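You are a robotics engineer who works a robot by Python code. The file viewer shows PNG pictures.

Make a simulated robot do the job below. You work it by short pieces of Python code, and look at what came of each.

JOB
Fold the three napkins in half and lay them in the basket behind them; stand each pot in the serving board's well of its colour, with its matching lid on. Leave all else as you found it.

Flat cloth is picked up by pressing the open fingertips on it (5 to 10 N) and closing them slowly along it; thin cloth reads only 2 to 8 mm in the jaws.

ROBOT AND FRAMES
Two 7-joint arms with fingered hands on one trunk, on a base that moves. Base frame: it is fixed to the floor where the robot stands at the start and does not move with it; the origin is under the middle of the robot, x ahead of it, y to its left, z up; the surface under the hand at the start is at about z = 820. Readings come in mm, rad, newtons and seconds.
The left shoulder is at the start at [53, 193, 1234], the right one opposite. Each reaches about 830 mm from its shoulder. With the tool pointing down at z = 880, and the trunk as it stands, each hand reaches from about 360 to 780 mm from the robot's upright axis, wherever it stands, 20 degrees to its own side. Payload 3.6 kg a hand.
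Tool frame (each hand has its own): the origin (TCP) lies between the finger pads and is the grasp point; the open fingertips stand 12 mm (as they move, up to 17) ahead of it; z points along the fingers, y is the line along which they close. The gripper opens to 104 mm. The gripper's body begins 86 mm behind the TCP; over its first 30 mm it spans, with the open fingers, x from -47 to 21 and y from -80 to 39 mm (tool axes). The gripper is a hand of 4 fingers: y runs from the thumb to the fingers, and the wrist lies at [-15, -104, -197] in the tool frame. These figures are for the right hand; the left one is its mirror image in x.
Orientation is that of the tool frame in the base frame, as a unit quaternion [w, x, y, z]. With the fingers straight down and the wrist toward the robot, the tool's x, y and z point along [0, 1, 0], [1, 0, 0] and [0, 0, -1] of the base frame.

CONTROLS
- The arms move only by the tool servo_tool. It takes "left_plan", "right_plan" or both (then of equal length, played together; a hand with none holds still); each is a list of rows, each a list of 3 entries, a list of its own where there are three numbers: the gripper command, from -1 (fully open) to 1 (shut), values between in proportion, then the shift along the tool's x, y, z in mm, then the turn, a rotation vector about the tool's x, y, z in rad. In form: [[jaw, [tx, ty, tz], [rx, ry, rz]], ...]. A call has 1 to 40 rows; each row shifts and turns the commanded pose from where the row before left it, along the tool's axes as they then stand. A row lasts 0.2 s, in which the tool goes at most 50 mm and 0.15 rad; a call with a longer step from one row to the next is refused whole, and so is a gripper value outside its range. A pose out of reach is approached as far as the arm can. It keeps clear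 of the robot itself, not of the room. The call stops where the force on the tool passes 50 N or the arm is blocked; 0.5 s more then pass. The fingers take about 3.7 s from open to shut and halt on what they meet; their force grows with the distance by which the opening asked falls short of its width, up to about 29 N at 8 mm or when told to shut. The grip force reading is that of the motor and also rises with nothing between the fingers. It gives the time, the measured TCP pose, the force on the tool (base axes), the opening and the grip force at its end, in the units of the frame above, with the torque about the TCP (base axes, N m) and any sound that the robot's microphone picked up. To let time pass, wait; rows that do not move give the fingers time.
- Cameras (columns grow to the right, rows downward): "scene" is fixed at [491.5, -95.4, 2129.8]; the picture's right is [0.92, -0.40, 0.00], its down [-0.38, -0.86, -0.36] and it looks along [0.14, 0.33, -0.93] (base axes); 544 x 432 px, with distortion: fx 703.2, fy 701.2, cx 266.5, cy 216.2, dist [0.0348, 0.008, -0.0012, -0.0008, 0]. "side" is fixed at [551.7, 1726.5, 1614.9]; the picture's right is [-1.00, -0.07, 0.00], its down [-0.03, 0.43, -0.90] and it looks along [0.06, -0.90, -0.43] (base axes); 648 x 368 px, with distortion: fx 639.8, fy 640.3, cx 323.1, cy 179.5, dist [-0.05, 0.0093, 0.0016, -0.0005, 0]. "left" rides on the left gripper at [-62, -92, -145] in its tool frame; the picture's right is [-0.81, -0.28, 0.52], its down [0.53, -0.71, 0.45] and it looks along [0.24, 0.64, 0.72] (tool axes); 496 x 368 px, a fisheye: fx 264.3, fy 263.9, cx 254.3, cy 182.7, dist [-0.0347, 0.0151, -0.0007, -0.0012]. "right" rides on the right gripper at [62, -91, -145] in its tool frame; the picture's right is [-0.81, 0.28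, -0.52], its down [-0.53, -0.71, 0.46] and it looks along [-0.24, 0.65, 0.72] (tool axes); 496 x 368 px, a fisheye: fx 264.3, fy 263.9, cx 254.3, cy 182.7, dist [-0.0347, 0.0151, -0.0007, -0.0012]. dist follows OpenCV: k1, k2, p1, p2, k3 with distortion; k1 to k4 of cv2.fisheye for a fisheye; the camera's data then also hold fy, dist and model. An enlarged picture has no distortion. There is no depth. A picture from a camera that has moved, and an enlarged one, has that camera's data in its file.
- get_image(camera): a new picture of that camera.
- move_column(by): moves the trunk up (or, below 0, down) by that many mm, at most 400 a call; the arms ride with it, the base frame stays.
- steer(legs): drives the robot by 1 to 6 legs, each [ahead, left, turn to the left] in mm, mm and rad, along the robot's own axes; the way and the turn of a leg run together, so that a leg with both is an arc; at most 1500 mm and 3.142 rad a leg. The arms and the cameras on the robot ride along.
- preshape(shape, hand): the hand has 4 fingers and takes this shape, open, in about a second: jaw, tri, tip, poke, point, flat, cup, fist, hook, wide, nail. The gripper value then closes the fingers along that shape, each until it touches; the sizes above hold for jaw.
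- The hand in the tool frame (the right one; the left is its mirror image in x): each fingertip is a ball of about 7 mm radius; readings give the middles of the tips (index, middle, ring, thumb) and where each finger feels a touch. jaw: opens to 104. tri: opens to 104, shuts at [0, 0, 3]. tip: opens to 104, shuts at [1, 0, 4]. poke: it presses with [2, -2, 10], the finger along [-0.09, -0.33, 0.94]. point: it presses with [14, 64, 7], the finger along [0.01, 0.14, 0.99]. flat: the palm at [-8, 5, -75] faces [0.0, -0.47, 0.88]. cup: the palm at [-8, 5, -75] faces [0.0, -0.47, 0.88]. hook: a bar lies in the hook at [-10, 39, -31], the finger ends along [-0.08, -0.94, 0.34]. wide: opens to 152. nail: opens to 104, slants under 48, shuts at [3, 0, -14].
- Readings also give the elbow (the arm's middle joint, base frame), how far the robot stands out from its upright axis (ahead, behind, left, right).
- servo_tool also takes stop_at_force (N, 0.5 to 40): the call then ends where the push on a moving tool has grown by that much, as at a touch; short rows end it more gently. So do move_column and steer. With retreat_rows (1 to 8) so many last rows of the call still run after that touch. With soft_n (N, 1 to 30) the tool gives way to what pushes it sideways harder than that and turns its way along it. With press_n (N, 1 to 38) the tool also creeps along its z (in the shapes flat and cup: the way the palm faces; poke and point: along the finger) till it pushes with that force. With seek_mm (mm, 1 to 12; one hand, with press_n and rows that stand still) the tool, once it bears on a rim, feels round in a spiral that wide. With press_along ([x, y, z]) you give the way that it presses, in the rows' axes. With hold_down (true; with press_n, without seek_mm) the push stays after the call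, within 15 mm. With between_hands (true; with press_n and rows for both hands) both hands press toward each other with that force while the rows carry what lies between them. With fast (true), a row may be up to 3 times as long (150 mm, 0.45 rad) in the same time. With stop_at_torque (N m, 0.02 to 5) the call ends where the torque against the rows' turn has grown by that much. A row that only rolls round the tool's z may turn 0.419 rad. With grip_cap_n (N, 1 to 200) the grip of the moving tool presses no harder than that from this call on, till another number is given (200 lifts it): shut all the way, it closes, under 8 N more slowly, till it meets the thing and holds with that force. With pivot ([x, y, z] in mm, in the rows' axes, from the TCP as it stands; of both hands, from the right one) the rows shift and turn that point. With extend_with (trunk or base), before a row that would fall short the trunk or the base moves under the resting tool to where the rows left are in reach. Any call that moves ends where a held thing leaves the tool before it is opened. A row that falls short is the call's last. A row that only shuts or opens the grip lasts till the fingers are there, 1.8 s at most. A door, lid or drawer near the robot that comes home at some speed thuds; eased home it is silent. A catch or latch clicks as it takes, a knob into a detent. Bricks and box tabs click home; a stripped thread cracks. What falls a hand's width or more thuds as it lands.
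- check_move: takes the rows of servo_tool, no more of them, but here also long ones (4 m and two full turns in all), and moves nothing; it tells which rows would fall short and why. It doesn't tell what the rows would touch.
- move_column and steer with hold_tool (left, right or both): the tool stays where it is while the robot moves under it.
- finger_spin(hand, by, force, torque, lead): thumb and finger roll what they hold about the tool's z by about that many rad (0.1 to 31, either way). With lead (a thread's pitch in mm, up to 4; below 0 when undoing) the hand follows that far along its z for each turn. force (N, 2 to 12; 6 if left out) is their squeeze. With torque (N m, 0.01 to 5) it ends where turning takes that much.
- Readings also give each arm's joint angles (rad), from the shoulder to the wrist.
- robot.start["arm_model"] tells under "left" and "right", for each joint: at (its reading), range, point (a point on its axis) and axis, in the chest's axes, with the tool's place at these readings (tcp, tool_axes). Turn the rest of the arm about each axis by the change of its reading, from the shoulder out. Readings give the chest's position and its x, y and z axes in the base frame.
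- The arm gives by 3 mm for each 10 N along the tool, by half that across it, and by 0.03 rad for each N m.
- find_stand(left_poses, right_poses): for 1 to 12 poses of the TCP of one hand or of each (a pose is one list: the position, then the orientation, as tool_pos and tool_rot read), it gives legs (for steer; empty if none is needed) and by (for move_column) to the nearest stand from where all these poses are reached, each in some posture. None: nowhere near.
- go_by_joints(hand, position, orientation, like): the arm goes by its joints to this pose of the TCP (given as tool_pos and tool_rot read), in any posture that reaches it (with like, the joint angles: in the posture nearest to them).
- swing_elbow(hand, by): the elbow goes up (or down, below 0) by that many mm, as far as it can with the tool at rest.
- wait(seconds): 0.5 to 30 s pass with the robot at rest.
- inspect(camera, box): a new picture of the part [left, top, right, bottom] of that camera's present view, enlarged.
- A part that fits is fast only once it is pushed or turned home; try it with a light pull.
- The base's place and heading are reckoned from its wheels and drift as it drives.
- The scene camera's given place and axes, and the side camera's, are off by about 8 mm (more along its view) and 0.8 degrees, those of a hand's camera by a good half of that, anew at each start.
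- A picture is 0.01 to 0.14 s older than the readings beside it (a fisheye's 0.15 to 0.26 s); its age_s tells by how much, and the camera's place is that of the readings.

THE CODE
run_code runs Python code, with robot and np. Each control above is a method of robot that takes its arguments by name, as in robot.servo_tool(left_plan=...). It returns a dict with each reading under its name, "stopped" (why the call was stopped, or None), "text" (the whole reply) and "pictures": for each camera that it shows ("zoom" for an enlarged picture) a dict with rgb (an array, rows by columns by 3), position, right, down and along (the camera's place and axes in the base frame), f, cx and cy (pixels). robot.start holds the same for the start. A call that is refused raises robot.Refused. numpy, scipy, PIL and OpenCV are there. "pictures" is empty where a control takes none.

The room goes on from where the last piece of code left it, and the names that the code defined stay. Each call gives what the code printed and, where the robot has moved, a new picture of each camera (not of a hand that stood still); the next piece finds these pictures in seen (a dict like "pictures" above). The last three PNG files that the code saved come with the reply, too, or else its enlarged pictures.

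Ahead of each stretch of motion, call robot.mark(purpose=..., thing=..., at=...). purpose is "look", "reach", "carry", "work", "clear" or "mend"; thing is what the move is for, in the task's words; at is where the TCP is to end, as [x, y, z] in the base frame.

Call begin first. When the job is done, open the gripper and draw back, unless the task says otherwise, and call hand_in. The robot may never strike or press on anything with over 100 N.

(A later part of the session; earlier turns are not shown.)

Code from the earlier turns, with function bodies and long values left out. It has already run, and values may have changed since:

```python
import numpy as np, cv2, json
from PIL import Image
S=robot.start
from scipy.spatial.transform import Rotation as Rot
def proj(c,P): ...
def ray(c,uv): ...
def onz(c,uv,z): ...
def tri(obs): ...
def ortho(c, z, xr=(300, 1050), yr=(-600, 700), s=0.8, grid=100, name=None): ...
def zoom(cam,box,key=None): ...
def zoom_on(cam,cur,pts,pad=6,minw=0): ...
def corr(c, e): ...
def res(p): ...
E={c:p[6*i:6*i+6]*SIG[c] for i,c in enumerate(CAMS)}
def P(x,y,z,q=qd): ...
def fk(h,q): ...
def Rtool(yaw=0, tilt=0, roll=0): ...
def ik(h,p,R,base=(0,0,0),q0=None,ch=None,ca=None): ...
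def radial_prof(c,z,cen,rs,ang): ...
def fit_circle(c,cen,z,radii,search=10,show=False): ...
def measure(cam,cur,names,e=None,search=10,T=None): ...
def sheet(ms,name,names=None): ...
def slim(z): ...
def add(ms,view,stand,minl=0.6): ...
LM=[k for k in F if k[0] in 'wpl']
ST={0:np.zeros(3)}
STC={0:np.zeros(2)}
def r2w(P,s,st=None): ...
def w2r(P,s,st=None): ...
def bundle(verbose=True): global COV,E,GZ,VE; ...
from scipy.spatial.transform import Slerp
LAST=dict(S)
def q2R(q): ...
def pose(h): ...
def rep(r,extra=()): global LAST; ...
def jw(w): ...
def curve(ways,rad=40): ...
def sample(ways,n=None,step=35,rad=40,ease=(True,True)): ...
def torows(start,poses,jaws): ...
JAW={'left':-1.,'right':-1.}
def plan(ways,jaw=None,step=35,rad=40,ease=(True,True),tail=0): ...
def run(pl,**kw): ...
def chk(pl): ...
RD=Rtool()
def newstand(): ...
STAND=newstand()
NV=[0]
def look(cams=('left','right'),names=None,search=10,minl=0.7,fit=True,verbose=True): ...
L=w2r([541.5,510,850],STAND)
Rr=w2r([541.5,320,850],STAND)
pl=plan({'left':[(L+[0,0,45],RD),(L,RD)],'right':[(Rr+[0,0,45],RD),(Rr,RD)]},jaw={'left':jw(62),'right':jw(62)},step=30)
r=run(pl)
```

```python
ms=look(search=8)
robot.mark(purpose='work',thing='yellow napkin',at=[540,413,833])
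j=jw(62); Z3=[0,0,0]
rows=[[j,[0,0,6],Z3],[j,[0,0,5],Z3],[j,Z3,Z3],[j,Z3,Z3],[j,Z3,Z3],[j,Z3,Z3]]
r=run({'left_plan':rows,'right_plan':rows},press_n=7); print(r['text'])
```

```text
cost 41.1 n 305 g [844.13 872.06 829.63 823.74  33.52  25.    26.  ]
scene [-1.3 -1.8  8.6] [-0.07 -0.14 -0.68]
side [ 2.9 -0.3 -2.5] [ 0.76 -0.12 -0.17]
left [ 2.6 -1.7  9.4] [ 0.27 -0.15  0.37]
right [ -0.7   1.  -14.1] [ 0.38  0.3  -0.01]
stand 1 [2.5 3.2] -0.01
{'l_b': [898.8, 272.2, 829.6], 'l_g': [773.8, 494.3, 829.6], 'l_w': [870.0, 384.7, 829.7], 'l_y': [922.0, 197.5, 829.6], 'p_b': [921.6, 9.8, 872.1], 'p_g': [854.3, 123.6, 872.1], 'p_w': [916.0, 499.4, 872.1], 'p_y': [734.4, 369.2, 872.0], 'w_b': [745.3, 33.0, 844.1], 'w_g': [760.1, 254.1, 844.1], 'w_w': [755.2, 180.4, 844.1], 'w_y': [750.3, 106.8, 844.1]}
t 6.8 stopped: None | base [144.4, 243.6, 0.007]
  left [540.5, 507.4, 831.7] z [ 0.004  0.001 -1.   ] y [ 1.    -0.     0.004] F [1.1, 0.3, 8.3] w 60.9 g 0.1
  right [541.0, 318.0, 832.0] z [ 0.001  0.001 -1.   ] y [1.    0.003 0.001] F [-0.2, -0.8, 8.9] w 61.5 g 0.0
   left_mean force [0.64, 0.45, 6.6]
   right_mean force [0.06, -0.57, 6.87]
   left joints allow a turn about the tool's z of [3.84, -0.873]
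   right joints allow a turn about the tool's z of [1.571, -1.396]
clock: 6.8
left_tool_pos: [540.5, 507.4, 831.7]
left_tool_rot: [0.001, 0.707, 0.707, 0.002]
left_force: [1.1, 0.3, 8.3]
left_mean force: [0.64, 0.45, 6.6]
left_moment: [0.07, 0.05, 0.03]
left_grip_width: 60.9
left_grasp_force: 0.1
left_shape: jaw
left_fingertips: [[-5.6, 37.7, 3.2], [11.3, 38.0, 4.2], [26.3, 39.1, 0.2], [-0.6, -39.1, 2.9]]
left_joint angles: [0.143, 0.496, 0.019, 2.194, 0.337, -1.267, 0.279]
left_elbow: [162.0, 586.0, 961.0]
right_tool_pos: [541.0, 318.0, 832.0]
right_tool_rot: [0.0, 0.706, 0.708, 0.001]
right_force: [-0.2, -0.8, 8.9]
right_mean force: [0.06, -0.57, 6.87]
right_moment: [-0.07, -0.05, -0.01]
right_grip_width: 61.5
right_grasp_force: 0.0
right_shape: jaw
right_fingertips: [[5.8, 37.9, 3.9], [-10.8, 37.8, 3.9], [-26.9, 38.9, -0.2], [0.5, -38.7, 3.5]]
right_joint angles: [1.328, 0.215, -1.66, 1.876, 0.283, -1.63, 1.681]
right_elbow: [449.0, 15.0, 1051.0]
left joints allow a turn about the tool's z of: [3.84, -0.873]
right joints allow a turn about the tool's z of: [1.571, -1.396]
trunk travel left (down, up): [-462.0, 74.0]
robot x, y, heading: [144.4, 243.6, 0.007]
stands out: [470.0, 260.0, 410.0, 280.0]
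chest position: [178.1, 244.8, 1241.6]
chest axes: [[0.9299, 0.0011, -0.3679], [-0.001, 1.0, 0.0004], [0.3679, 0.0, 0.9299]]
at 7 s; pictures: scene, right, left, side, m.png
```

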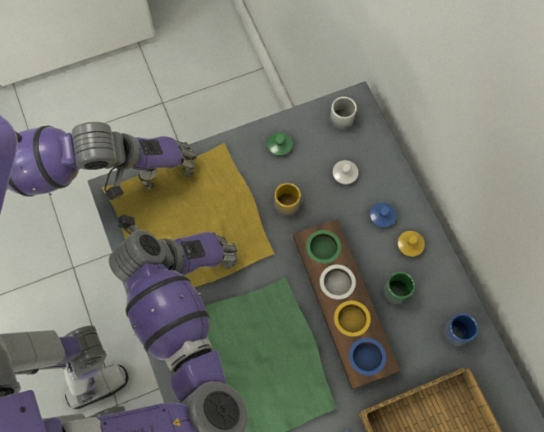

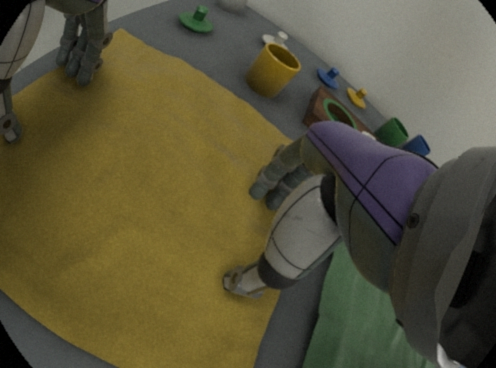

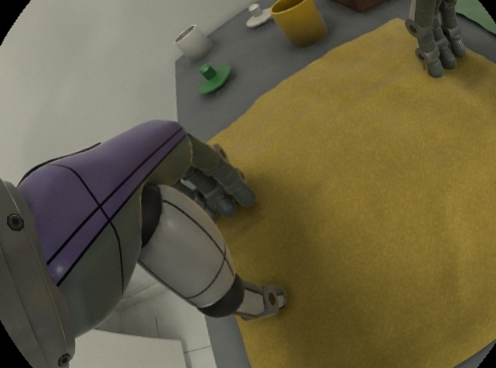

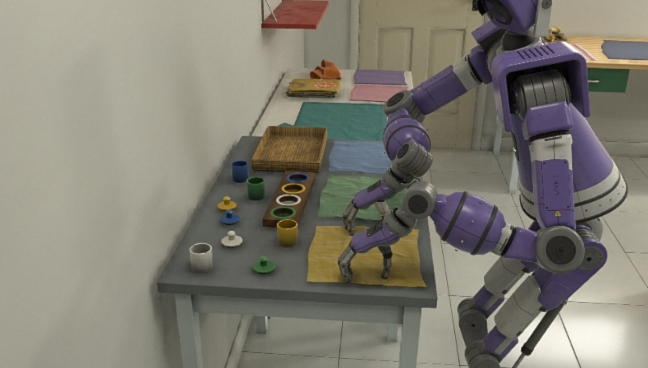

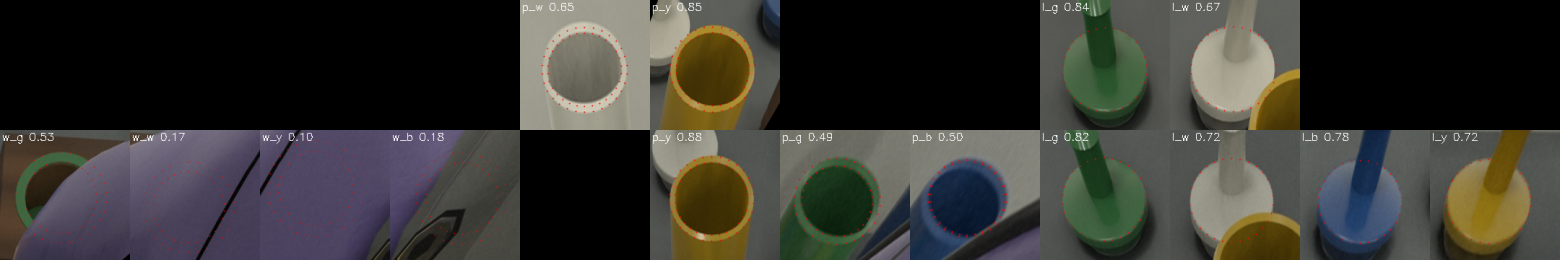

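```python
robot.mark(purpose='work',thing='yellow napkin',at=[540,413,832])
rows=[[float(j),Z3,Z3] for j in np.linspace(jw(62),1,13)[1:]]+[[1.,Z3,Z3]]*2
r=run({'left_plan':rows,'right_plan':rows},press_n=7); print(r['left_fingertips'],r['right_fingertips'])
zoom('side',[300,190,450,300]); zoom('scene',[90,130,290,310])
```

```text
t 8.0 stopped: stopped in row 2 (left hand): the held thing left the tool; the commanded pose is now the measured one | base [144.4, 243.6, 0.007]
  left [542.9, 506.5, 832.2] z [ 0.008 -0.003 -1.   ] y [1.    0.    0.008] F [0.8, 0.1, 2.5] w 49.8 g 0.1
  right [543.0, 318.8, 831.5] z [ 0.006  0.003 -1.   ] y [1.    0.003 0.006] F [0.0, 0.4, 0.4] w 26.2 g 9.3
   left_mean force [1.82, -0.07, 5.55]
   left_touch [None, None, None, [-4.4, -35.7, 12.4]]
   right_mean force [0.71, 0.16, 4.95]
   left joints allow a turn about the tool's z of [4.014, -0.873]
   right joints allow a turn about the tool's z of [1.571, -1.396]
   stopped in row 2 (left hand) the held thing left the tool; the commanded pose is now the measured one
[[-5.4, 35.9, 4.4], [11.0, 32.4, 3.9], [27.0, 32.2, 0.3], [-0.6, -31.8, 3.4]] [[5.5, 15.0, 2.3], [-10.7, 19.8, 3.1], [-27.3, 18.4, 0.1], [0.6, -10.9, 0.0]]
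at 9 s; pictures: scene, right, left, side, 153_zoom.png, 154_zoom.png
```

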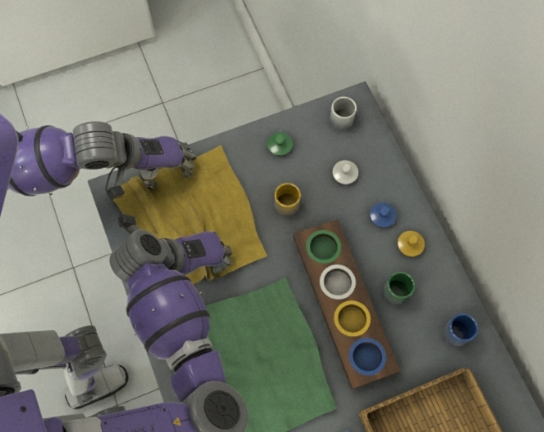

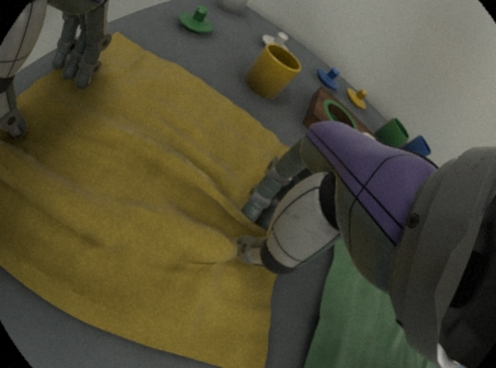

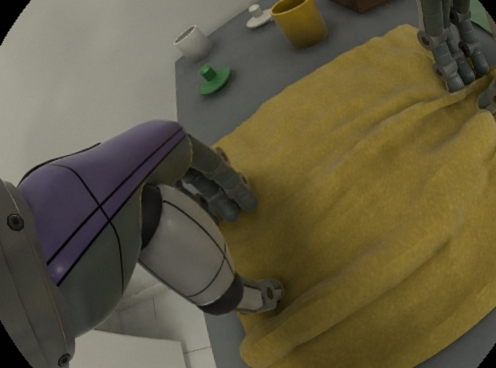

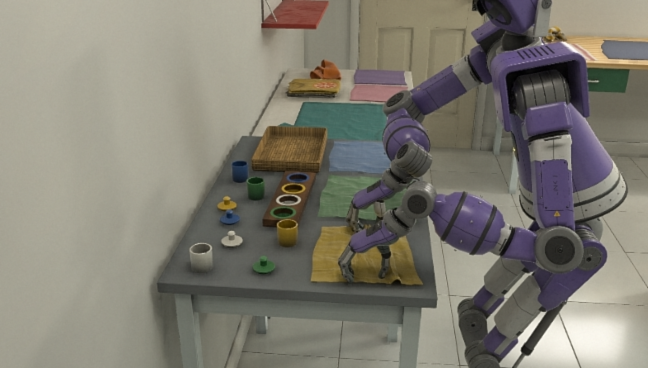

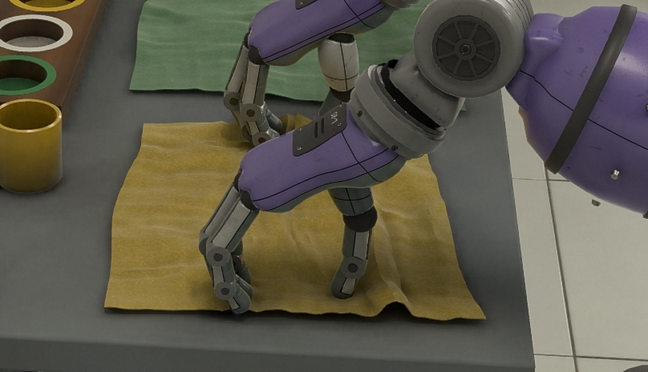

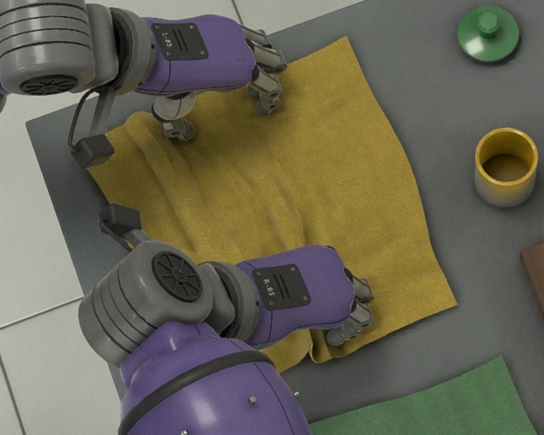

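```python
print(r['text'])
zy=zoom('scene',[90,125,300,315]); zsd=zoom('side',[295,205,435,295])
Image.fromarray(np.hstack([ortho(corr(zy,E['scene']),823,(380,700),(255,575),s=2,grid=50),ortho(corr(zsd,E['side']),823,(380,700),(255,575),s=2,grid=50)])).save('n.png')
Image.fromarray(np.hstack([zoom('right',[150,130,350,330])['rgb'],zoom('left',[150,150,350,350])['rgb'],zoom('left',[376,0,496,120])['rgb']])).save('h.png')
```

```text
clock: 8.0
left_tool_pos: [542.9, 506.5, 832.2]
left_tool_rot: [0.004, 0.707, 0.707, 0.002]
left_force: [0.8, 0.1, 2.5]
left_mean force: [1.82, -0.07, 5.55]
left_moment: [0.03, 0.0, 0.02]
left_grip_width: 49.8
left_grasp_force: 0.1
left_shape: jaw
left_fingertips: [[-5.4, 35.9, 4.4], [11.0, 32.4, 3.9], [27.0, 32.2, 0.3], [-0.6, -31.8, 3.4]]
left_touch: [-, -, -, [-4.4, -35.7, 12.4]]
left_joint angles: [0.148, 0.494, 0.017, 2.194, 0.337, -1.267, 0.279]
left_elbow: [163.0, 586.0, 960.0]
right_tool_pos: [543.0, 318.8, 831.5]
right_tool_rot: [0.001, 0.706, 0.708, 0.003]
right_force: [0.0, 0.4, 0.4]
right_mean force: [0.71, 0.16, 4.95]
right_moment: [-0.03, 0.01, -0.01]
right_grip_width: 26.2
right_grasp_force: 9.3
right_shape: jaw
right_fingertips: [[5.5, 15.0, 2.3], [-10.7, 19.8, 3.1], [-27.3, 18.4, 0.1], [0.6, -10.9, 0.0]]
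right_joint angles: [1.328, 0.215, -1.66, 1.873, 0.279, -1.625, 1.681]
right_elbow: [449.0, 15.0, 1051.0]
left joints allow a turn about the tool's z of: [4.014, -0.873]
right joints allow a turn about the tool's z of: [1.571, -1.396]
trunk travel left (down, up): [-462.0, 74.0]
robot x, y, heading: [144.4, 243.6, 0.007]
stands out: [460.0, 260.0, 410.0, 280.0]
chest position: [179.0, 245.1, 1241.5]
chest axes: [[0.9295, 0.0011, -0.3689], [-0.0011, 1.0, 0.0001], [0.3689, 0.0003, 0.9295]]
stopped in row 2 (left hand): the held thing left the tool; the commanded pose is now the measured one
at 9 s; pictures: n.png, h.png
```

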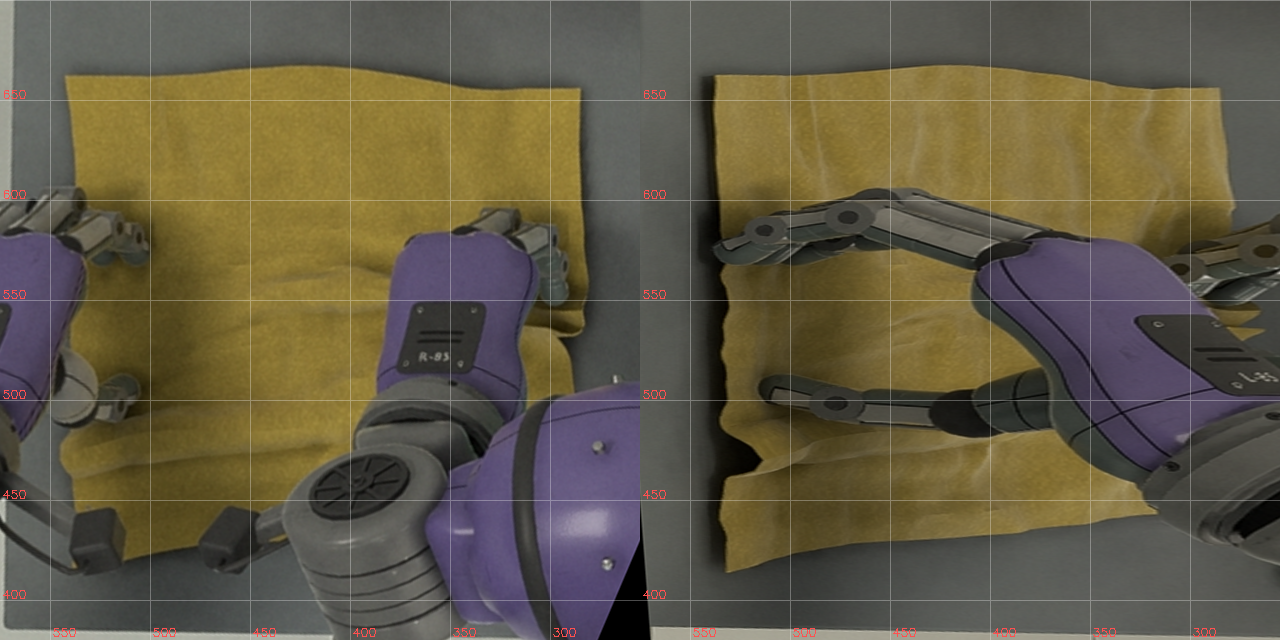

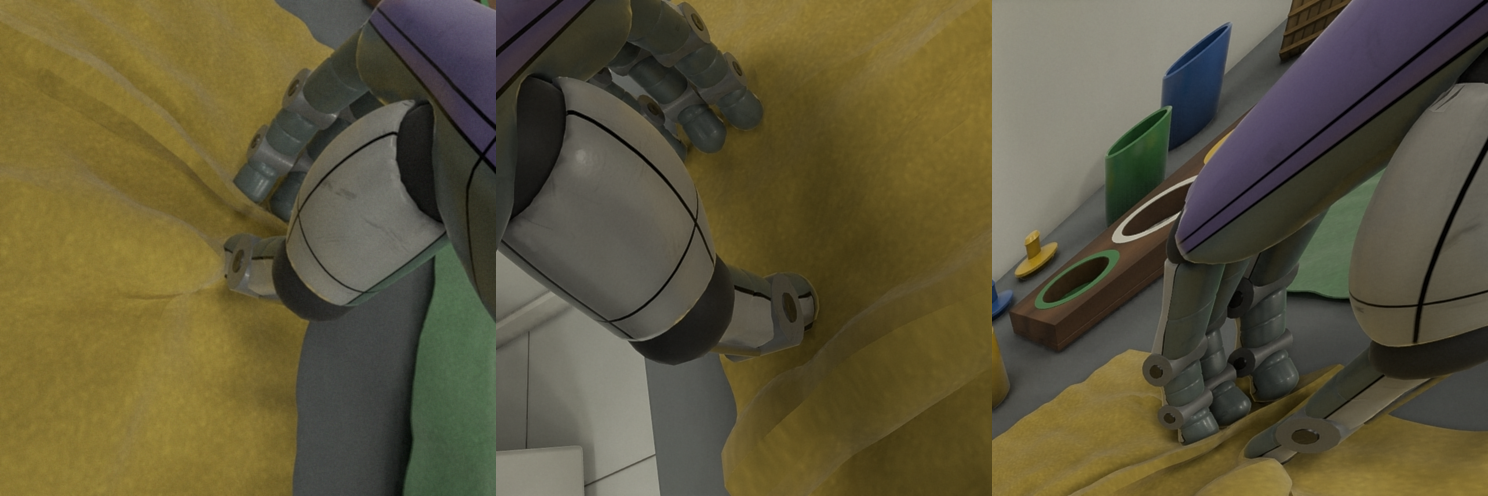

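```python
rows=[[1.,Z3,Z3]]*4
r=run({'left_plan':rows,'right_plan':rows},press_n=6); print(r['left_fingertips'],r['right_fingertips'])
zy=zoom('scene',[90,125,300,315]); zsd=zoom('side',[295,205,435,295])
Image.fromarray(np.hstack([ortho(corr(zy,E['scene']),823,(380,700),(255,575),s=2,grid=50),ortho(corr(zsd,E['side']),823,(380,700),(255,575),s=2,grid=50)])).save('n.png')
Image.fromarray(np.hstack([zoom('right',[150,130,350,330])['rgb'],zoom('left',[150,150,350,350])['rgb'],zoom('left',[376,0,496,120])['rgb'],zoom('right',[0,10,130,140])['rgb']])).save('h.png')
```

```text
t 10.6 stopped: stopped in row 1 (right hand): the held thing left the tool; the commanded pose is now the measured one | base [144.3, 243.6, 0.007]
  left [542.0, 506.6, 833.0] z [ 0.011  0.    -1.   ] y [1.    0.    0.011] F [-1.9, 0.1, 3.1] w 26.2 g 0.1
  right [542.4, 319.9, 832.7] z [ 0.007  0.004 -1.   ] y [1.    0.003 0.007] F [0.2, 1.8, 6.6] w 0.0 g 0.1
   left joints allow a turn about the tool's z of [4.014, -0.873]
   right joints allow a turn about the tool's z of [1.571, -1.396]
   stopped in row 1 (right hand) the held thing left the tool; the commanded pose is now the measured one
[[-6.1, 28.5, 5.0], [11.3, 19.1, 3.9], [28.0, 7.1, 0.4], [-0.3, -22.8, 4.3]] [[7.1, 3.9, 4.6], [-12.3, 4.4, 3.8], [-26.5, -0.6, 0.8], [-1.5, 9.0, -2.2]]
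at 13 s; pictures: scene, right, left, side, n.png, h.png
```

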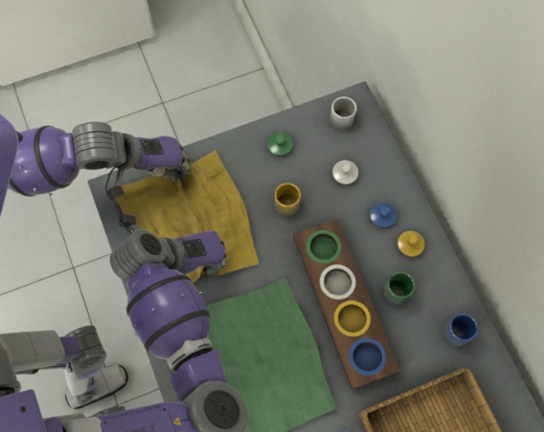

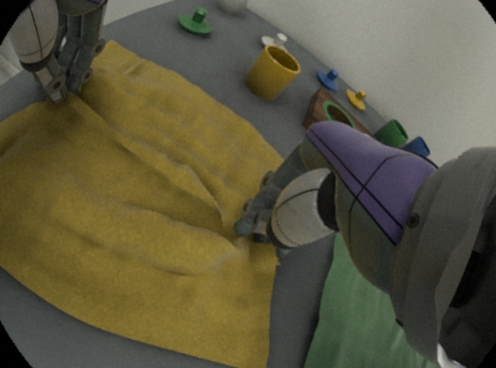

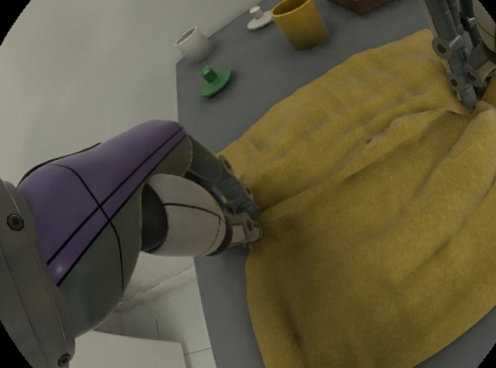

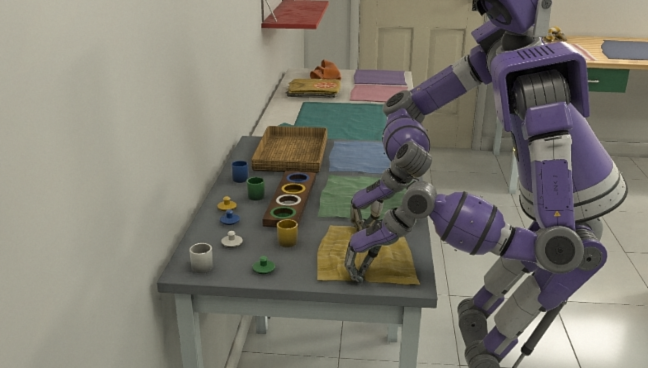

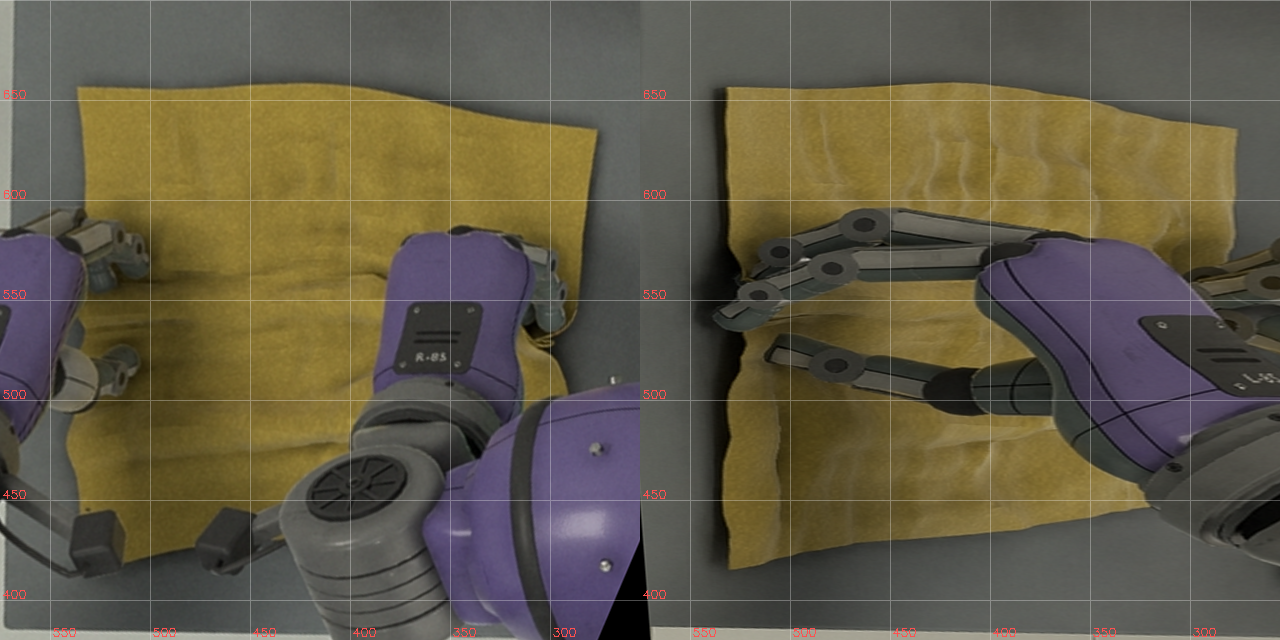

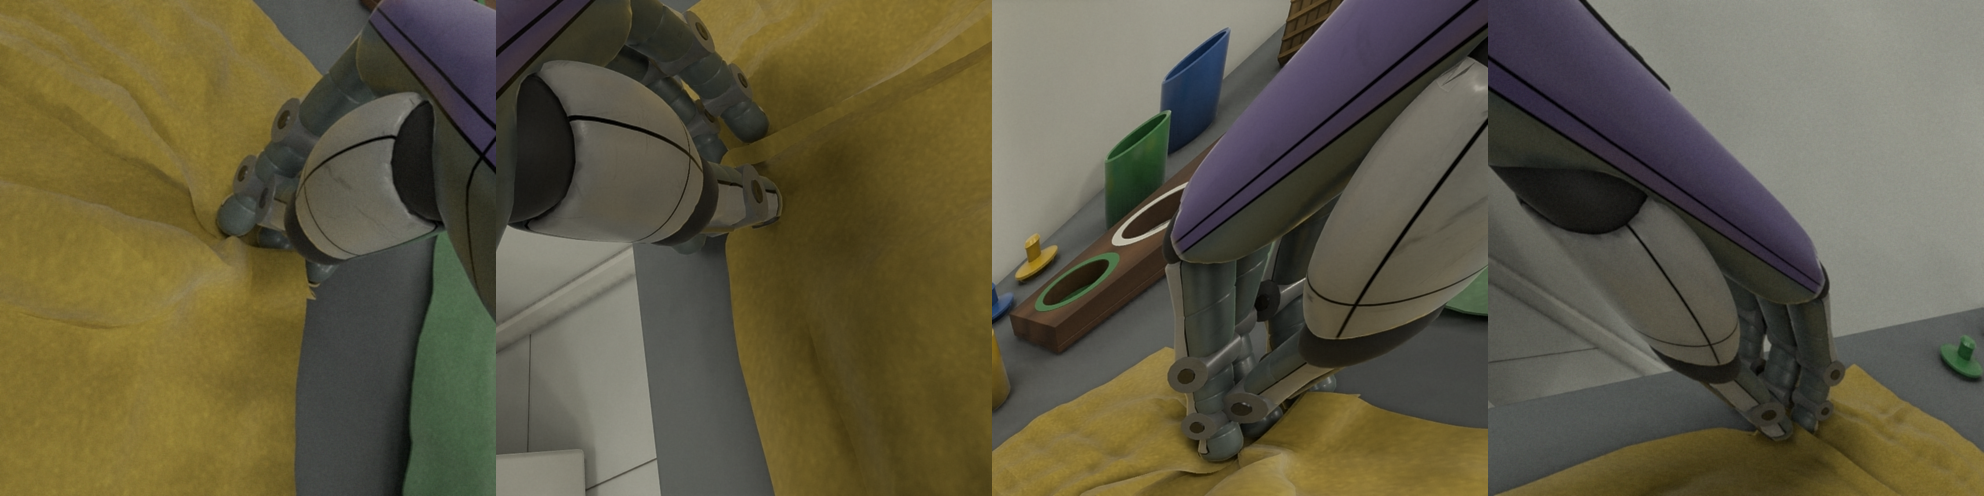

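```python
r=rep(robot.wait(seconds=0.5)); print(r['left_fingertips'],r['right_fingertips'])
zy=zoom('scene',[90,125,300,315]); zsd=zoom('side',[295,205,435,295])
Image.fromarray(np.hstack([ortho(corr(zy,E['scene']),823,(380,700),(255,575),s=2,grid=50),ortho(corr(zsd,E['side']),823,(380,700),(255,575),s=2,grid=50)])).save('n.png')
Image.fromarray(np.hstack([zoom('right',[215,185,295,265])['rgb'],zoom('left',[215,185,295,265])['rgb'],zoom('left',[436,60,496,130])['rgb'],zoom('right',[30,55,110,130])['rgb']])).save('h.png')
```

```text
t 15.5 stopped: None | base [144.4, 243.6, 0.007]
  left [543.1, 506.7, 832.5] z [ 0.011  0.    -1.   ] y [1.    0.    0.011] F [0.2, 0.1, -0.3] w 2.0 g 29.0
  right [544.1, 319.0, 832.3] z [ 0.008  0.003 -1.   ] y [ 1.    -0.     0.008] F [2.2, 0.2, 6.2] w 0.0 g 29.1
   left_mean force [0.12, 0.04, -0.24]
   right_mean force [2.14, 0.17, 6.19]
[[-6.8, 21.7, 4.4], [11.4, 9.1, 1.7], [27.4, 12.1, 0.1], [-1.6, 9.0, 0.0]] [[6.8, 0.9, 3.0], [-10.9, 1.7, 3.7], [-27.2, 0.2, -0.6], [-1.3, 11.2, -3.0]]
at 18 s; pictures: scene, side, n.png, h.png
```

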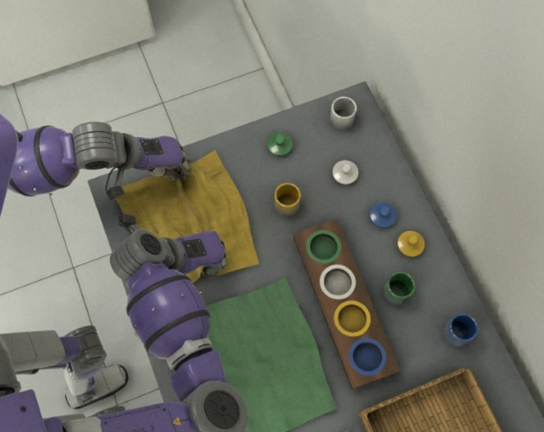

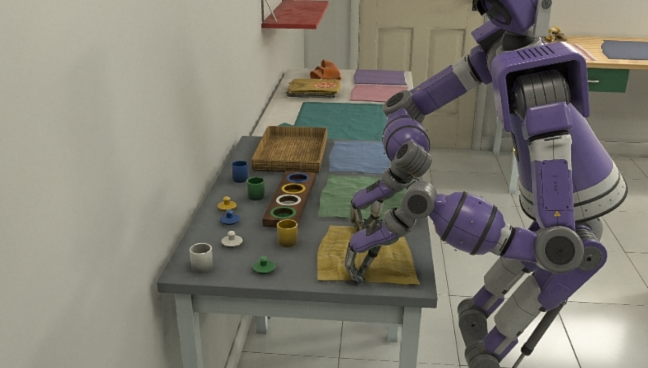

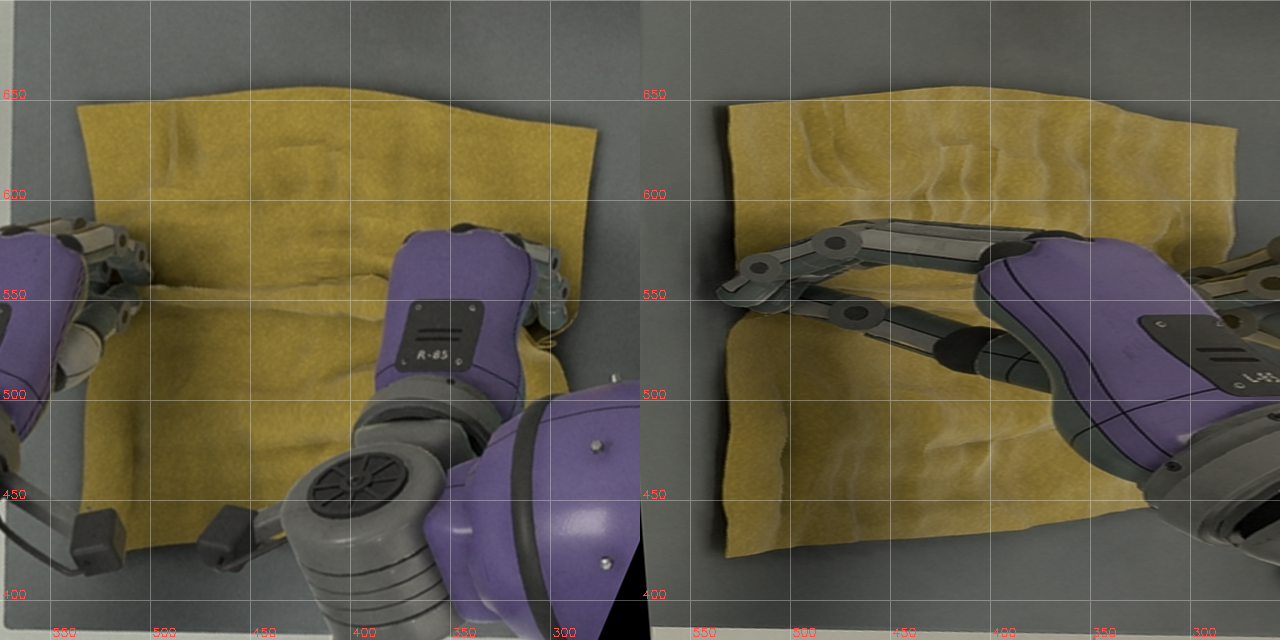

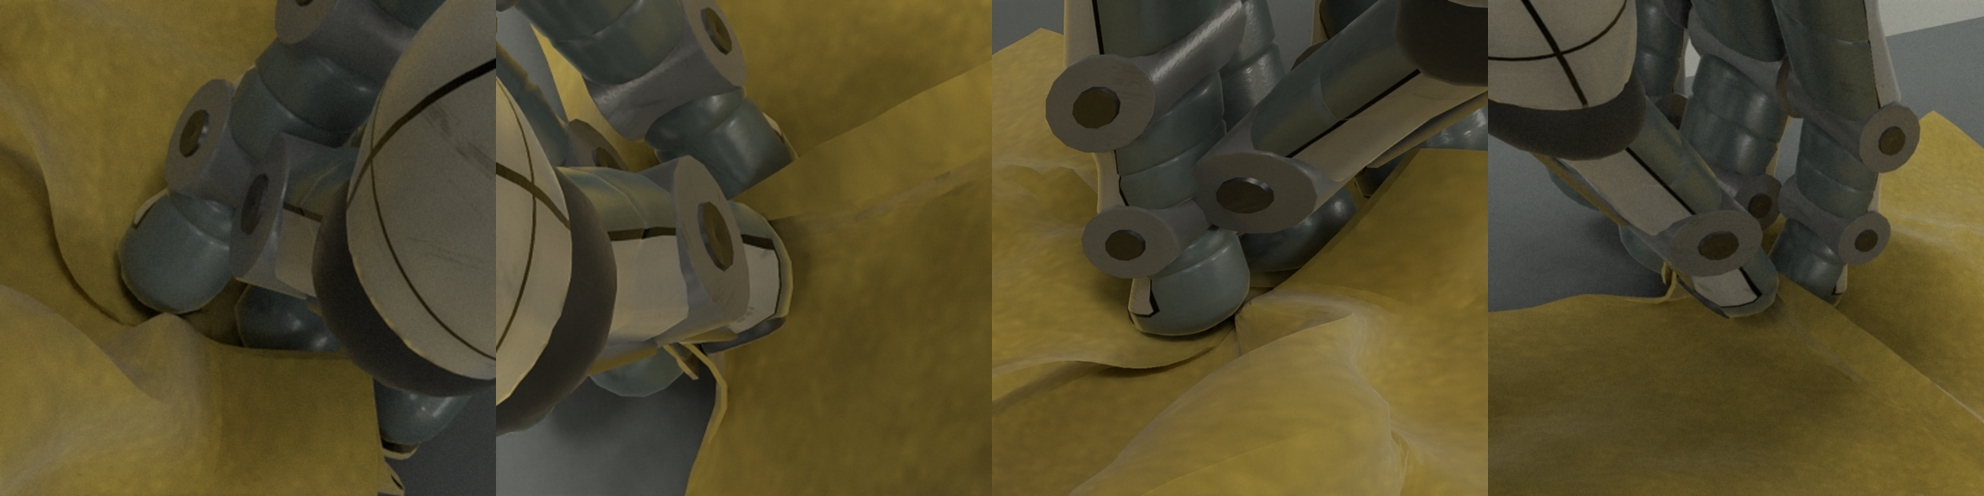

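```python
robot.mark(purpose='mend',thing='yellow napkin',at=[543,413,832])
rows=[[jw(84),Z3,Z3]]*3
r=run({'left_plan':rows,'right_plan':rows},press_n=6); print(r['left_fingertips'],r['right_fingertips'])
def napview(cy,box_sc,box_sd):
    zy=zoom('scene',box_sc); zsd=zoom('side',box_sd)
    Image.fromarray(np.hstack([ortho(corr(zy,E['scene']),823,(380,700),(cy-160,cy+160),s=2,grid=50),ortho(corr(zsd,E['side']),823,(380,700),(cy-160,cy+160),s=2,grid=50)])).save('n.png')
    a=robot.get_image(camera='left')['pictures']['left']; b=robot.get_image(camera='right')['pictures']['right']
    def w(c):
        c=dict(c); c['position']=r2w(c['position'],STAND); Rz=Rot.from_euler('z',ST[STAND][2]).as_matrix()
        for k in('right','down','along'): c[k]=Rz@c[k]
        return c
    Image.fromarray(np.hstack([ortho(w(corr(a,E['left'])),823,(380,700),(cy-160,cy+160),s=2,grid=50),ortho(w(corr(b,E['right'])),823,(380,700),(cy-160,cy+160),s=2,grid=50)])).save('h.png')
napview(415,[90,125,300,315],[295,205,435,295])
```

```text
t 20.3 stopped: None | base [144.3, 243.6, 0.007]
  left [543.0, 506.7, 831.1] z [ 0.014  0.003 -1.   ] y [ 1.    -0.     0.014] F [-0.5, 0.6, 8.8] w 84.2 g 0.1
  right [541.5, 320.2, 832.6] z [ 0.006  0.006 -1.   ] y [1.    0.003 0.006] F [-2.9, 0.2, 11.6] w 85.7 g 12.5
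   left_mean force [-0.27, 0.09, 5.02]
   right_mean force [-0.26, 0.12, 5.77]
   left joints allow a turn about the tool's z of [3.84, -0.873]
   right joints allow a turn about the tool's z of [1.571, -1.396]
[[-6.1, 49.2, 5.0], [11.6, 50.6, 3.3], [28.2, 50.9, 0.6], [-0.6, -51.9, 3.1]] [[6.0, 41.1, 5.3], [-11.0, 49.1, 3.5], [-27.4, 44.8, -0.5], [0.2, -43.1, 3.7]]
at 20 s; pictures: scene, right, left, side, n.png, h.png
```

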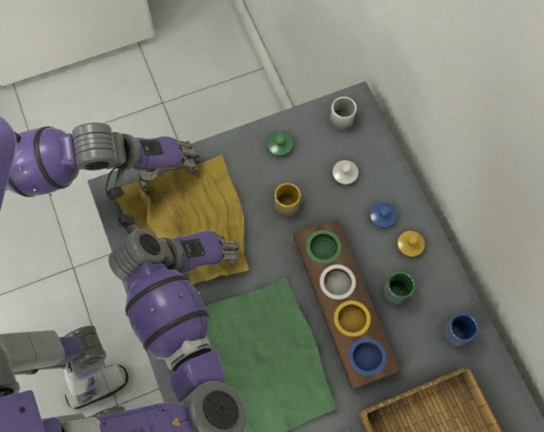

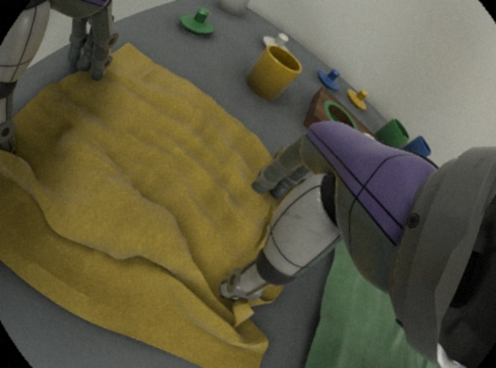

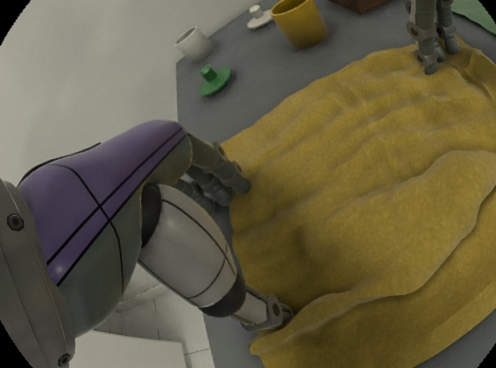

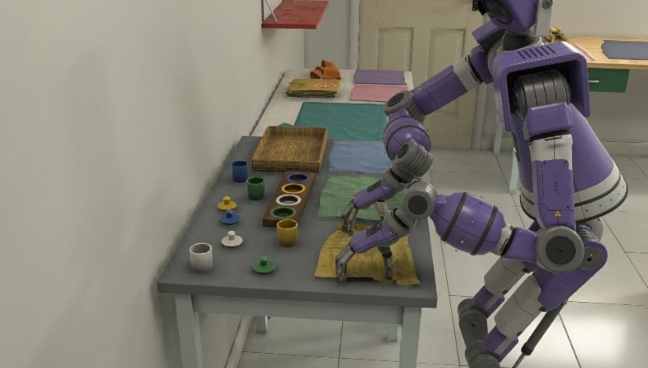

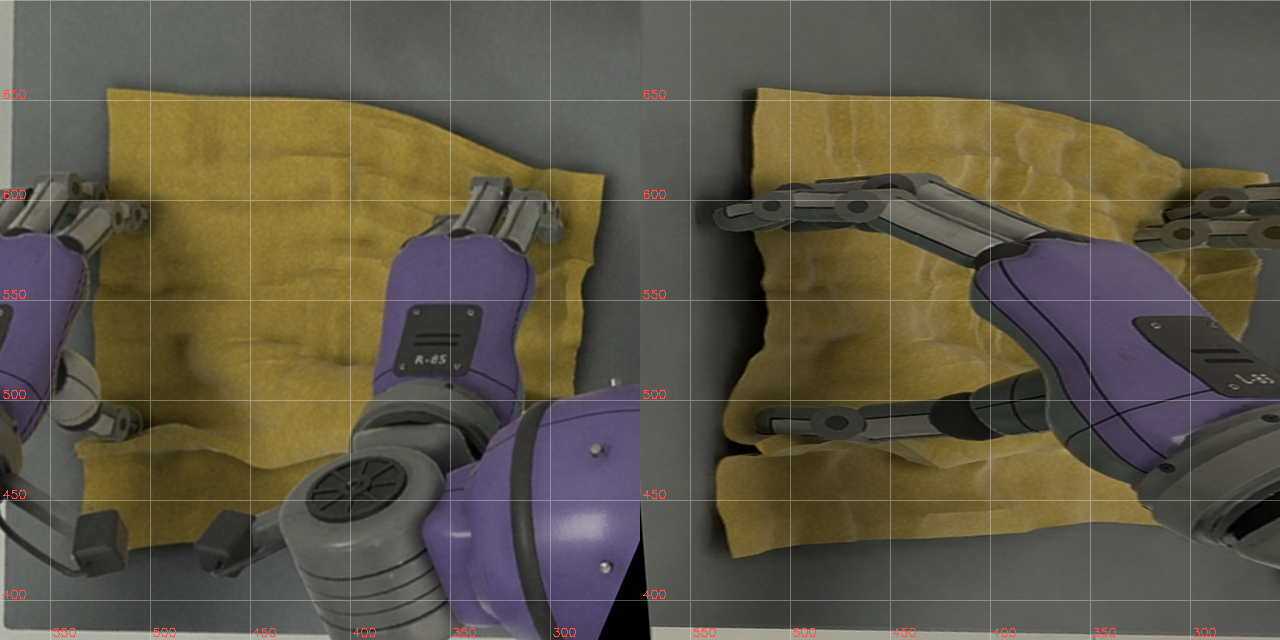

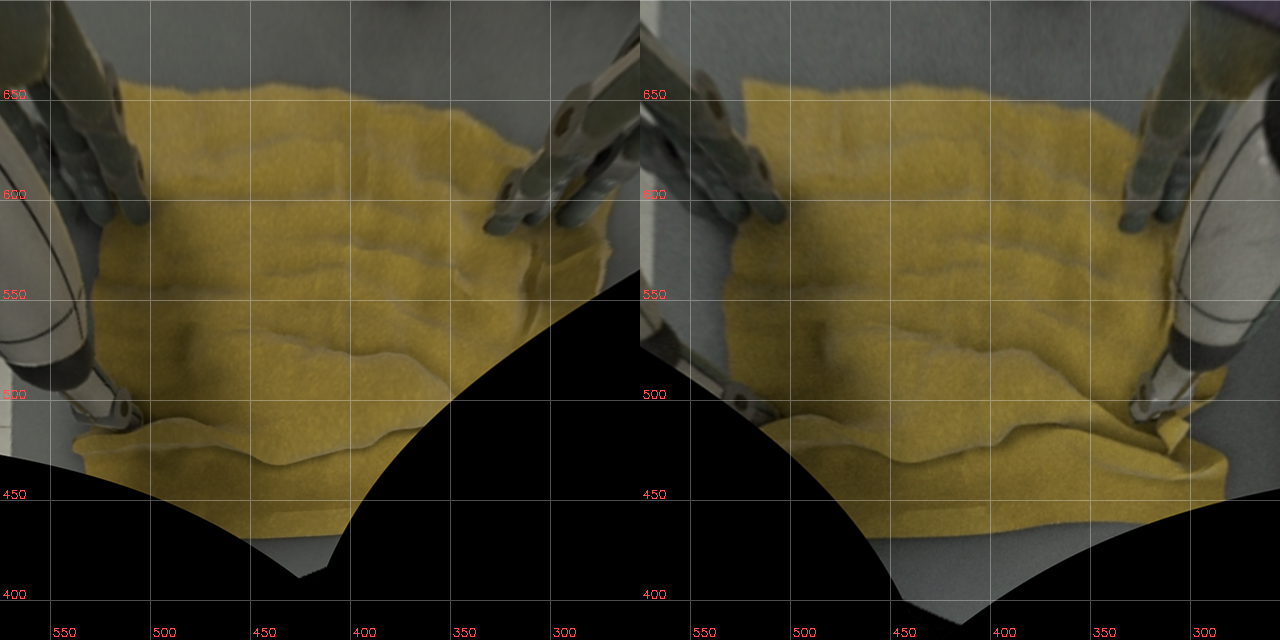

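```python
L=w2r([619,492,848],STAND); Rr=w2r([584,304,848],STAND)
robot.mark(purpose='mend',thing='yellow napkin',at=((L+Rr)/2).tolist())
pL,pR=pose('left')[0],pose('right')[0]
jf=lambda u: jw(84) if u<0.6 else jw(44)
pl=plan({'left':[(pL+[0,0,34],RD),(L+[0,0,18],RD),(L,RD)],'right':[(pR+[0,0,34],RD),(Rr+[0,0,18],RD),(Rr,RD)]},jaw={'left':jf,'right':jf},step=20,rad=20)
r=run(pl); print(r['left_fingertips'],r['right_fingertips'])
napview(415,[90,125,300,315],[295,205,435,295])
```

```text
t 21.6 stopped: stopped in row 4 (right hand): the held thing left the tool; the commanded pose is now the measured one | base [144.4, 243.5, 0.007]
  left [559.6, 502.6, 860.2] z [ 0.    -0.003 -1.   ] y [ 1.     0.001 -0.   ] F [0.2, 0.0, -0.3] w 52.9 g 0.1
  right [549.3, 316.4, 856.4] z [ 0.006  0.003 -1.   ] y [1.    0.003 0.006] F [-0.1, 0.2, 0.1] w 65.5 g 0.1
   left joints allow a turn about the tool's z of [3.84, -0.873]
   right joints allow a turn about the tool's z of [1.396, -1.396]
   stopped in row 4 (right hand) the held thing left the tool; the commanded pose is now the measured one
[[-6.0, 30.0, 4.6], [11.0, 32.4, 4.1], [27.4, 33.1, 0.3], [0.5, -34.3, 3.1]] [[6.3, 36.7, 4.1], [-11.1, 39.2, 4.2], [-26.4, 33.4, 0.7], [0.6, -39.0, 3.2]]
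at 22 s; pictures: scene, right, left, side, n.png, h.png
```

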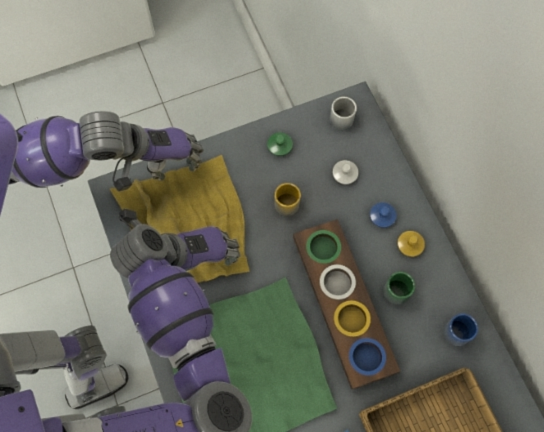

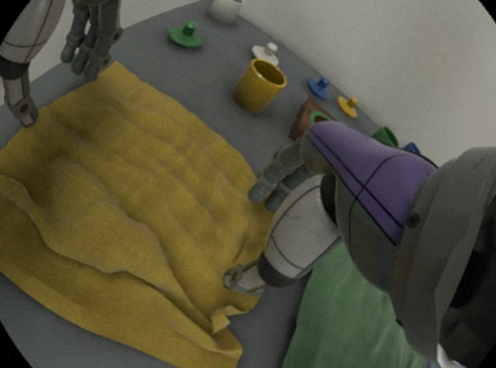

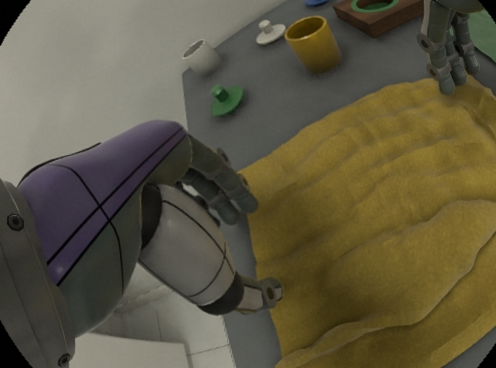

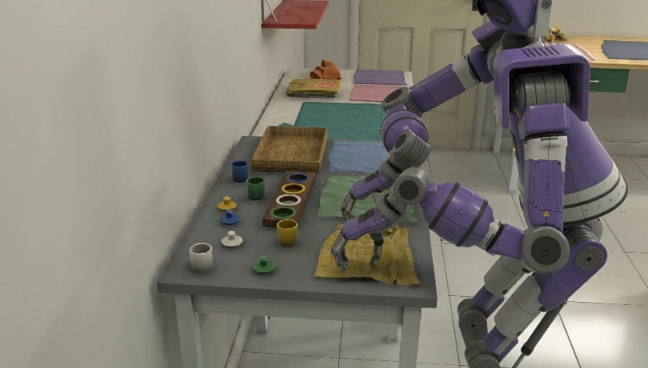

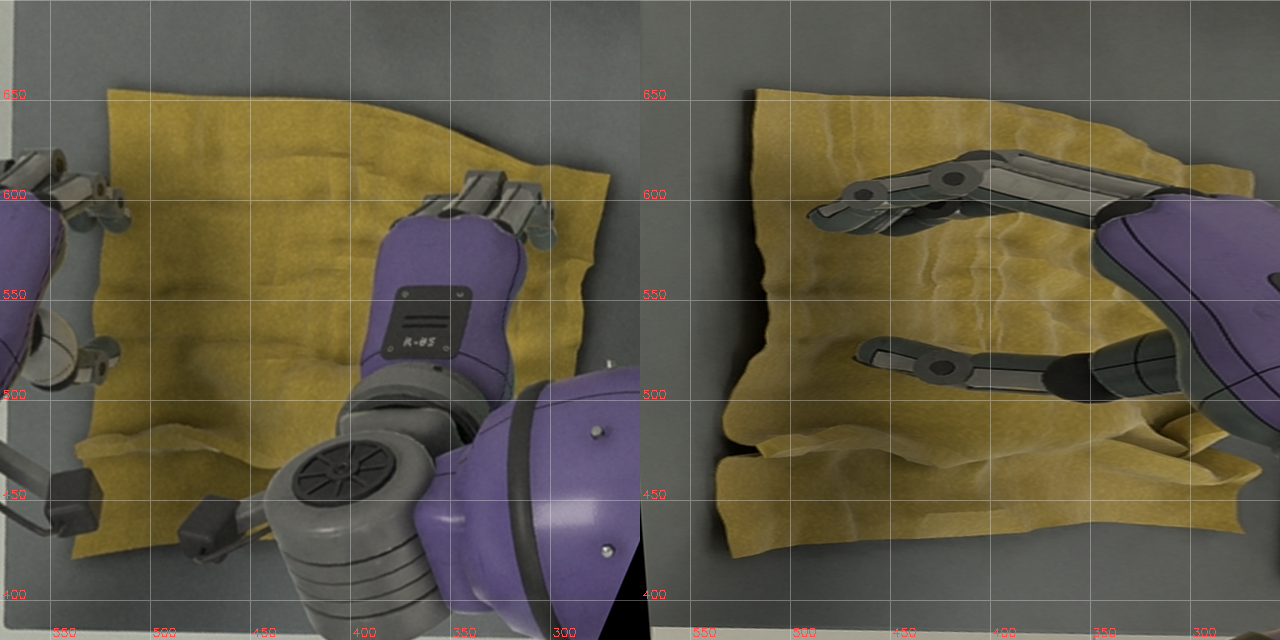

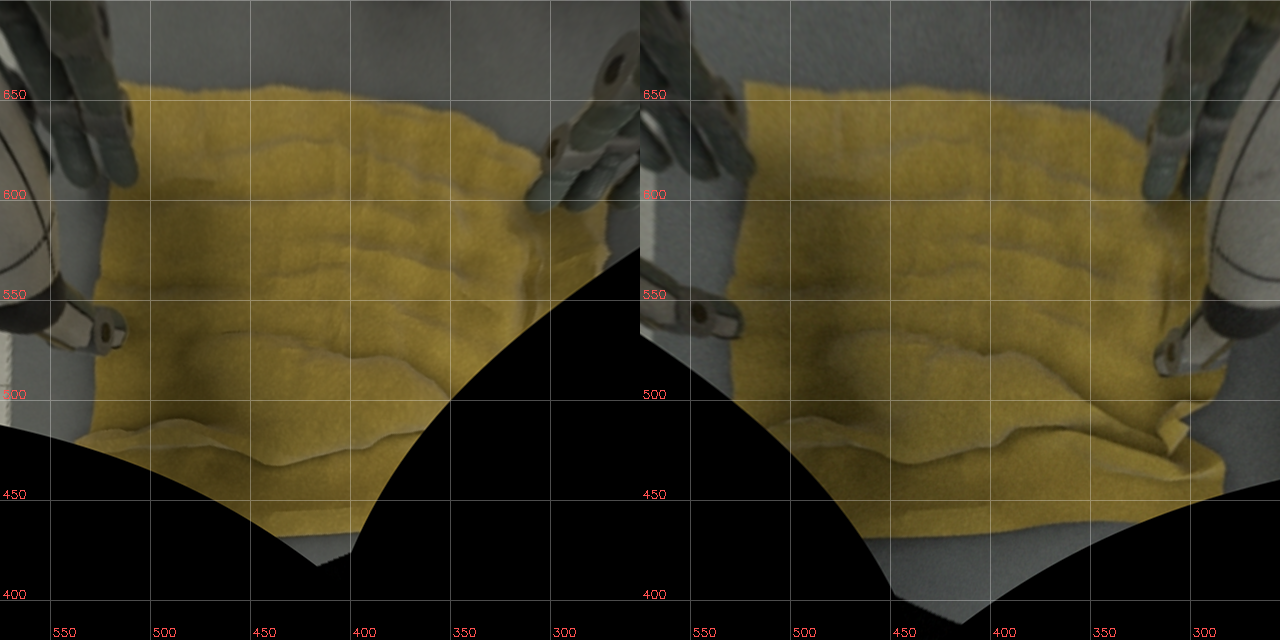

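```python
L=w2r([619,492,842],STAND); Rr=w2r([584,302,842],STAND)
robot.mark(purpose='reach',thing='yellow napkin',at=((L+Rr)/2).tolist())
pl=plan({'left':[(L+[-5,0,18],RD),(L,RD)],'right':[(Rr+[-3,0,16],RD),(Rr,RD)]},jaw={'left':jw(44),'right':jw(44)},step=20,rad=20)
r=run(pl); print(r['left_fingertips'],r['right_fingertips'])
napview(415,[90,125,300,315],[295,205,435,295])
```

```text
t 23.6 stopped: None | base [144.4, 243.6, 0.007]
  left [616.2, 488.8, 841.7] z [ 0.    -0.003 -1.   ] y [1. 0. 0.] F [0.2, -0.2, -0.1] w 43.5 g 0.1
  right [581.6, 298.3, 842.0] z [ 0.006  0.003 -1.   ] y [1.    0.003 0.006] F [0.0, 0.2, 0.0] w 44.2 g 0.2
   left joints allow a turn about the tool's z of [3.665, -0.698]
   right joints allow a turn about the tool's z of [1.047, -1.222]
[[-6.6, 29.0, 4.5], [11.2, 29.1, 3.9], [28.5, 30.1, 0.8], [-0.1, -30.4, 2.9]] [[6.4, 28.8, 4.4], [-11.0, 29.0, 4.0], [-26.8, 30.2, 0.2], [-0.3, -29.8, 2.6]]
at 24 s; pictures: scene, right, left, side, n.png, h.png
```

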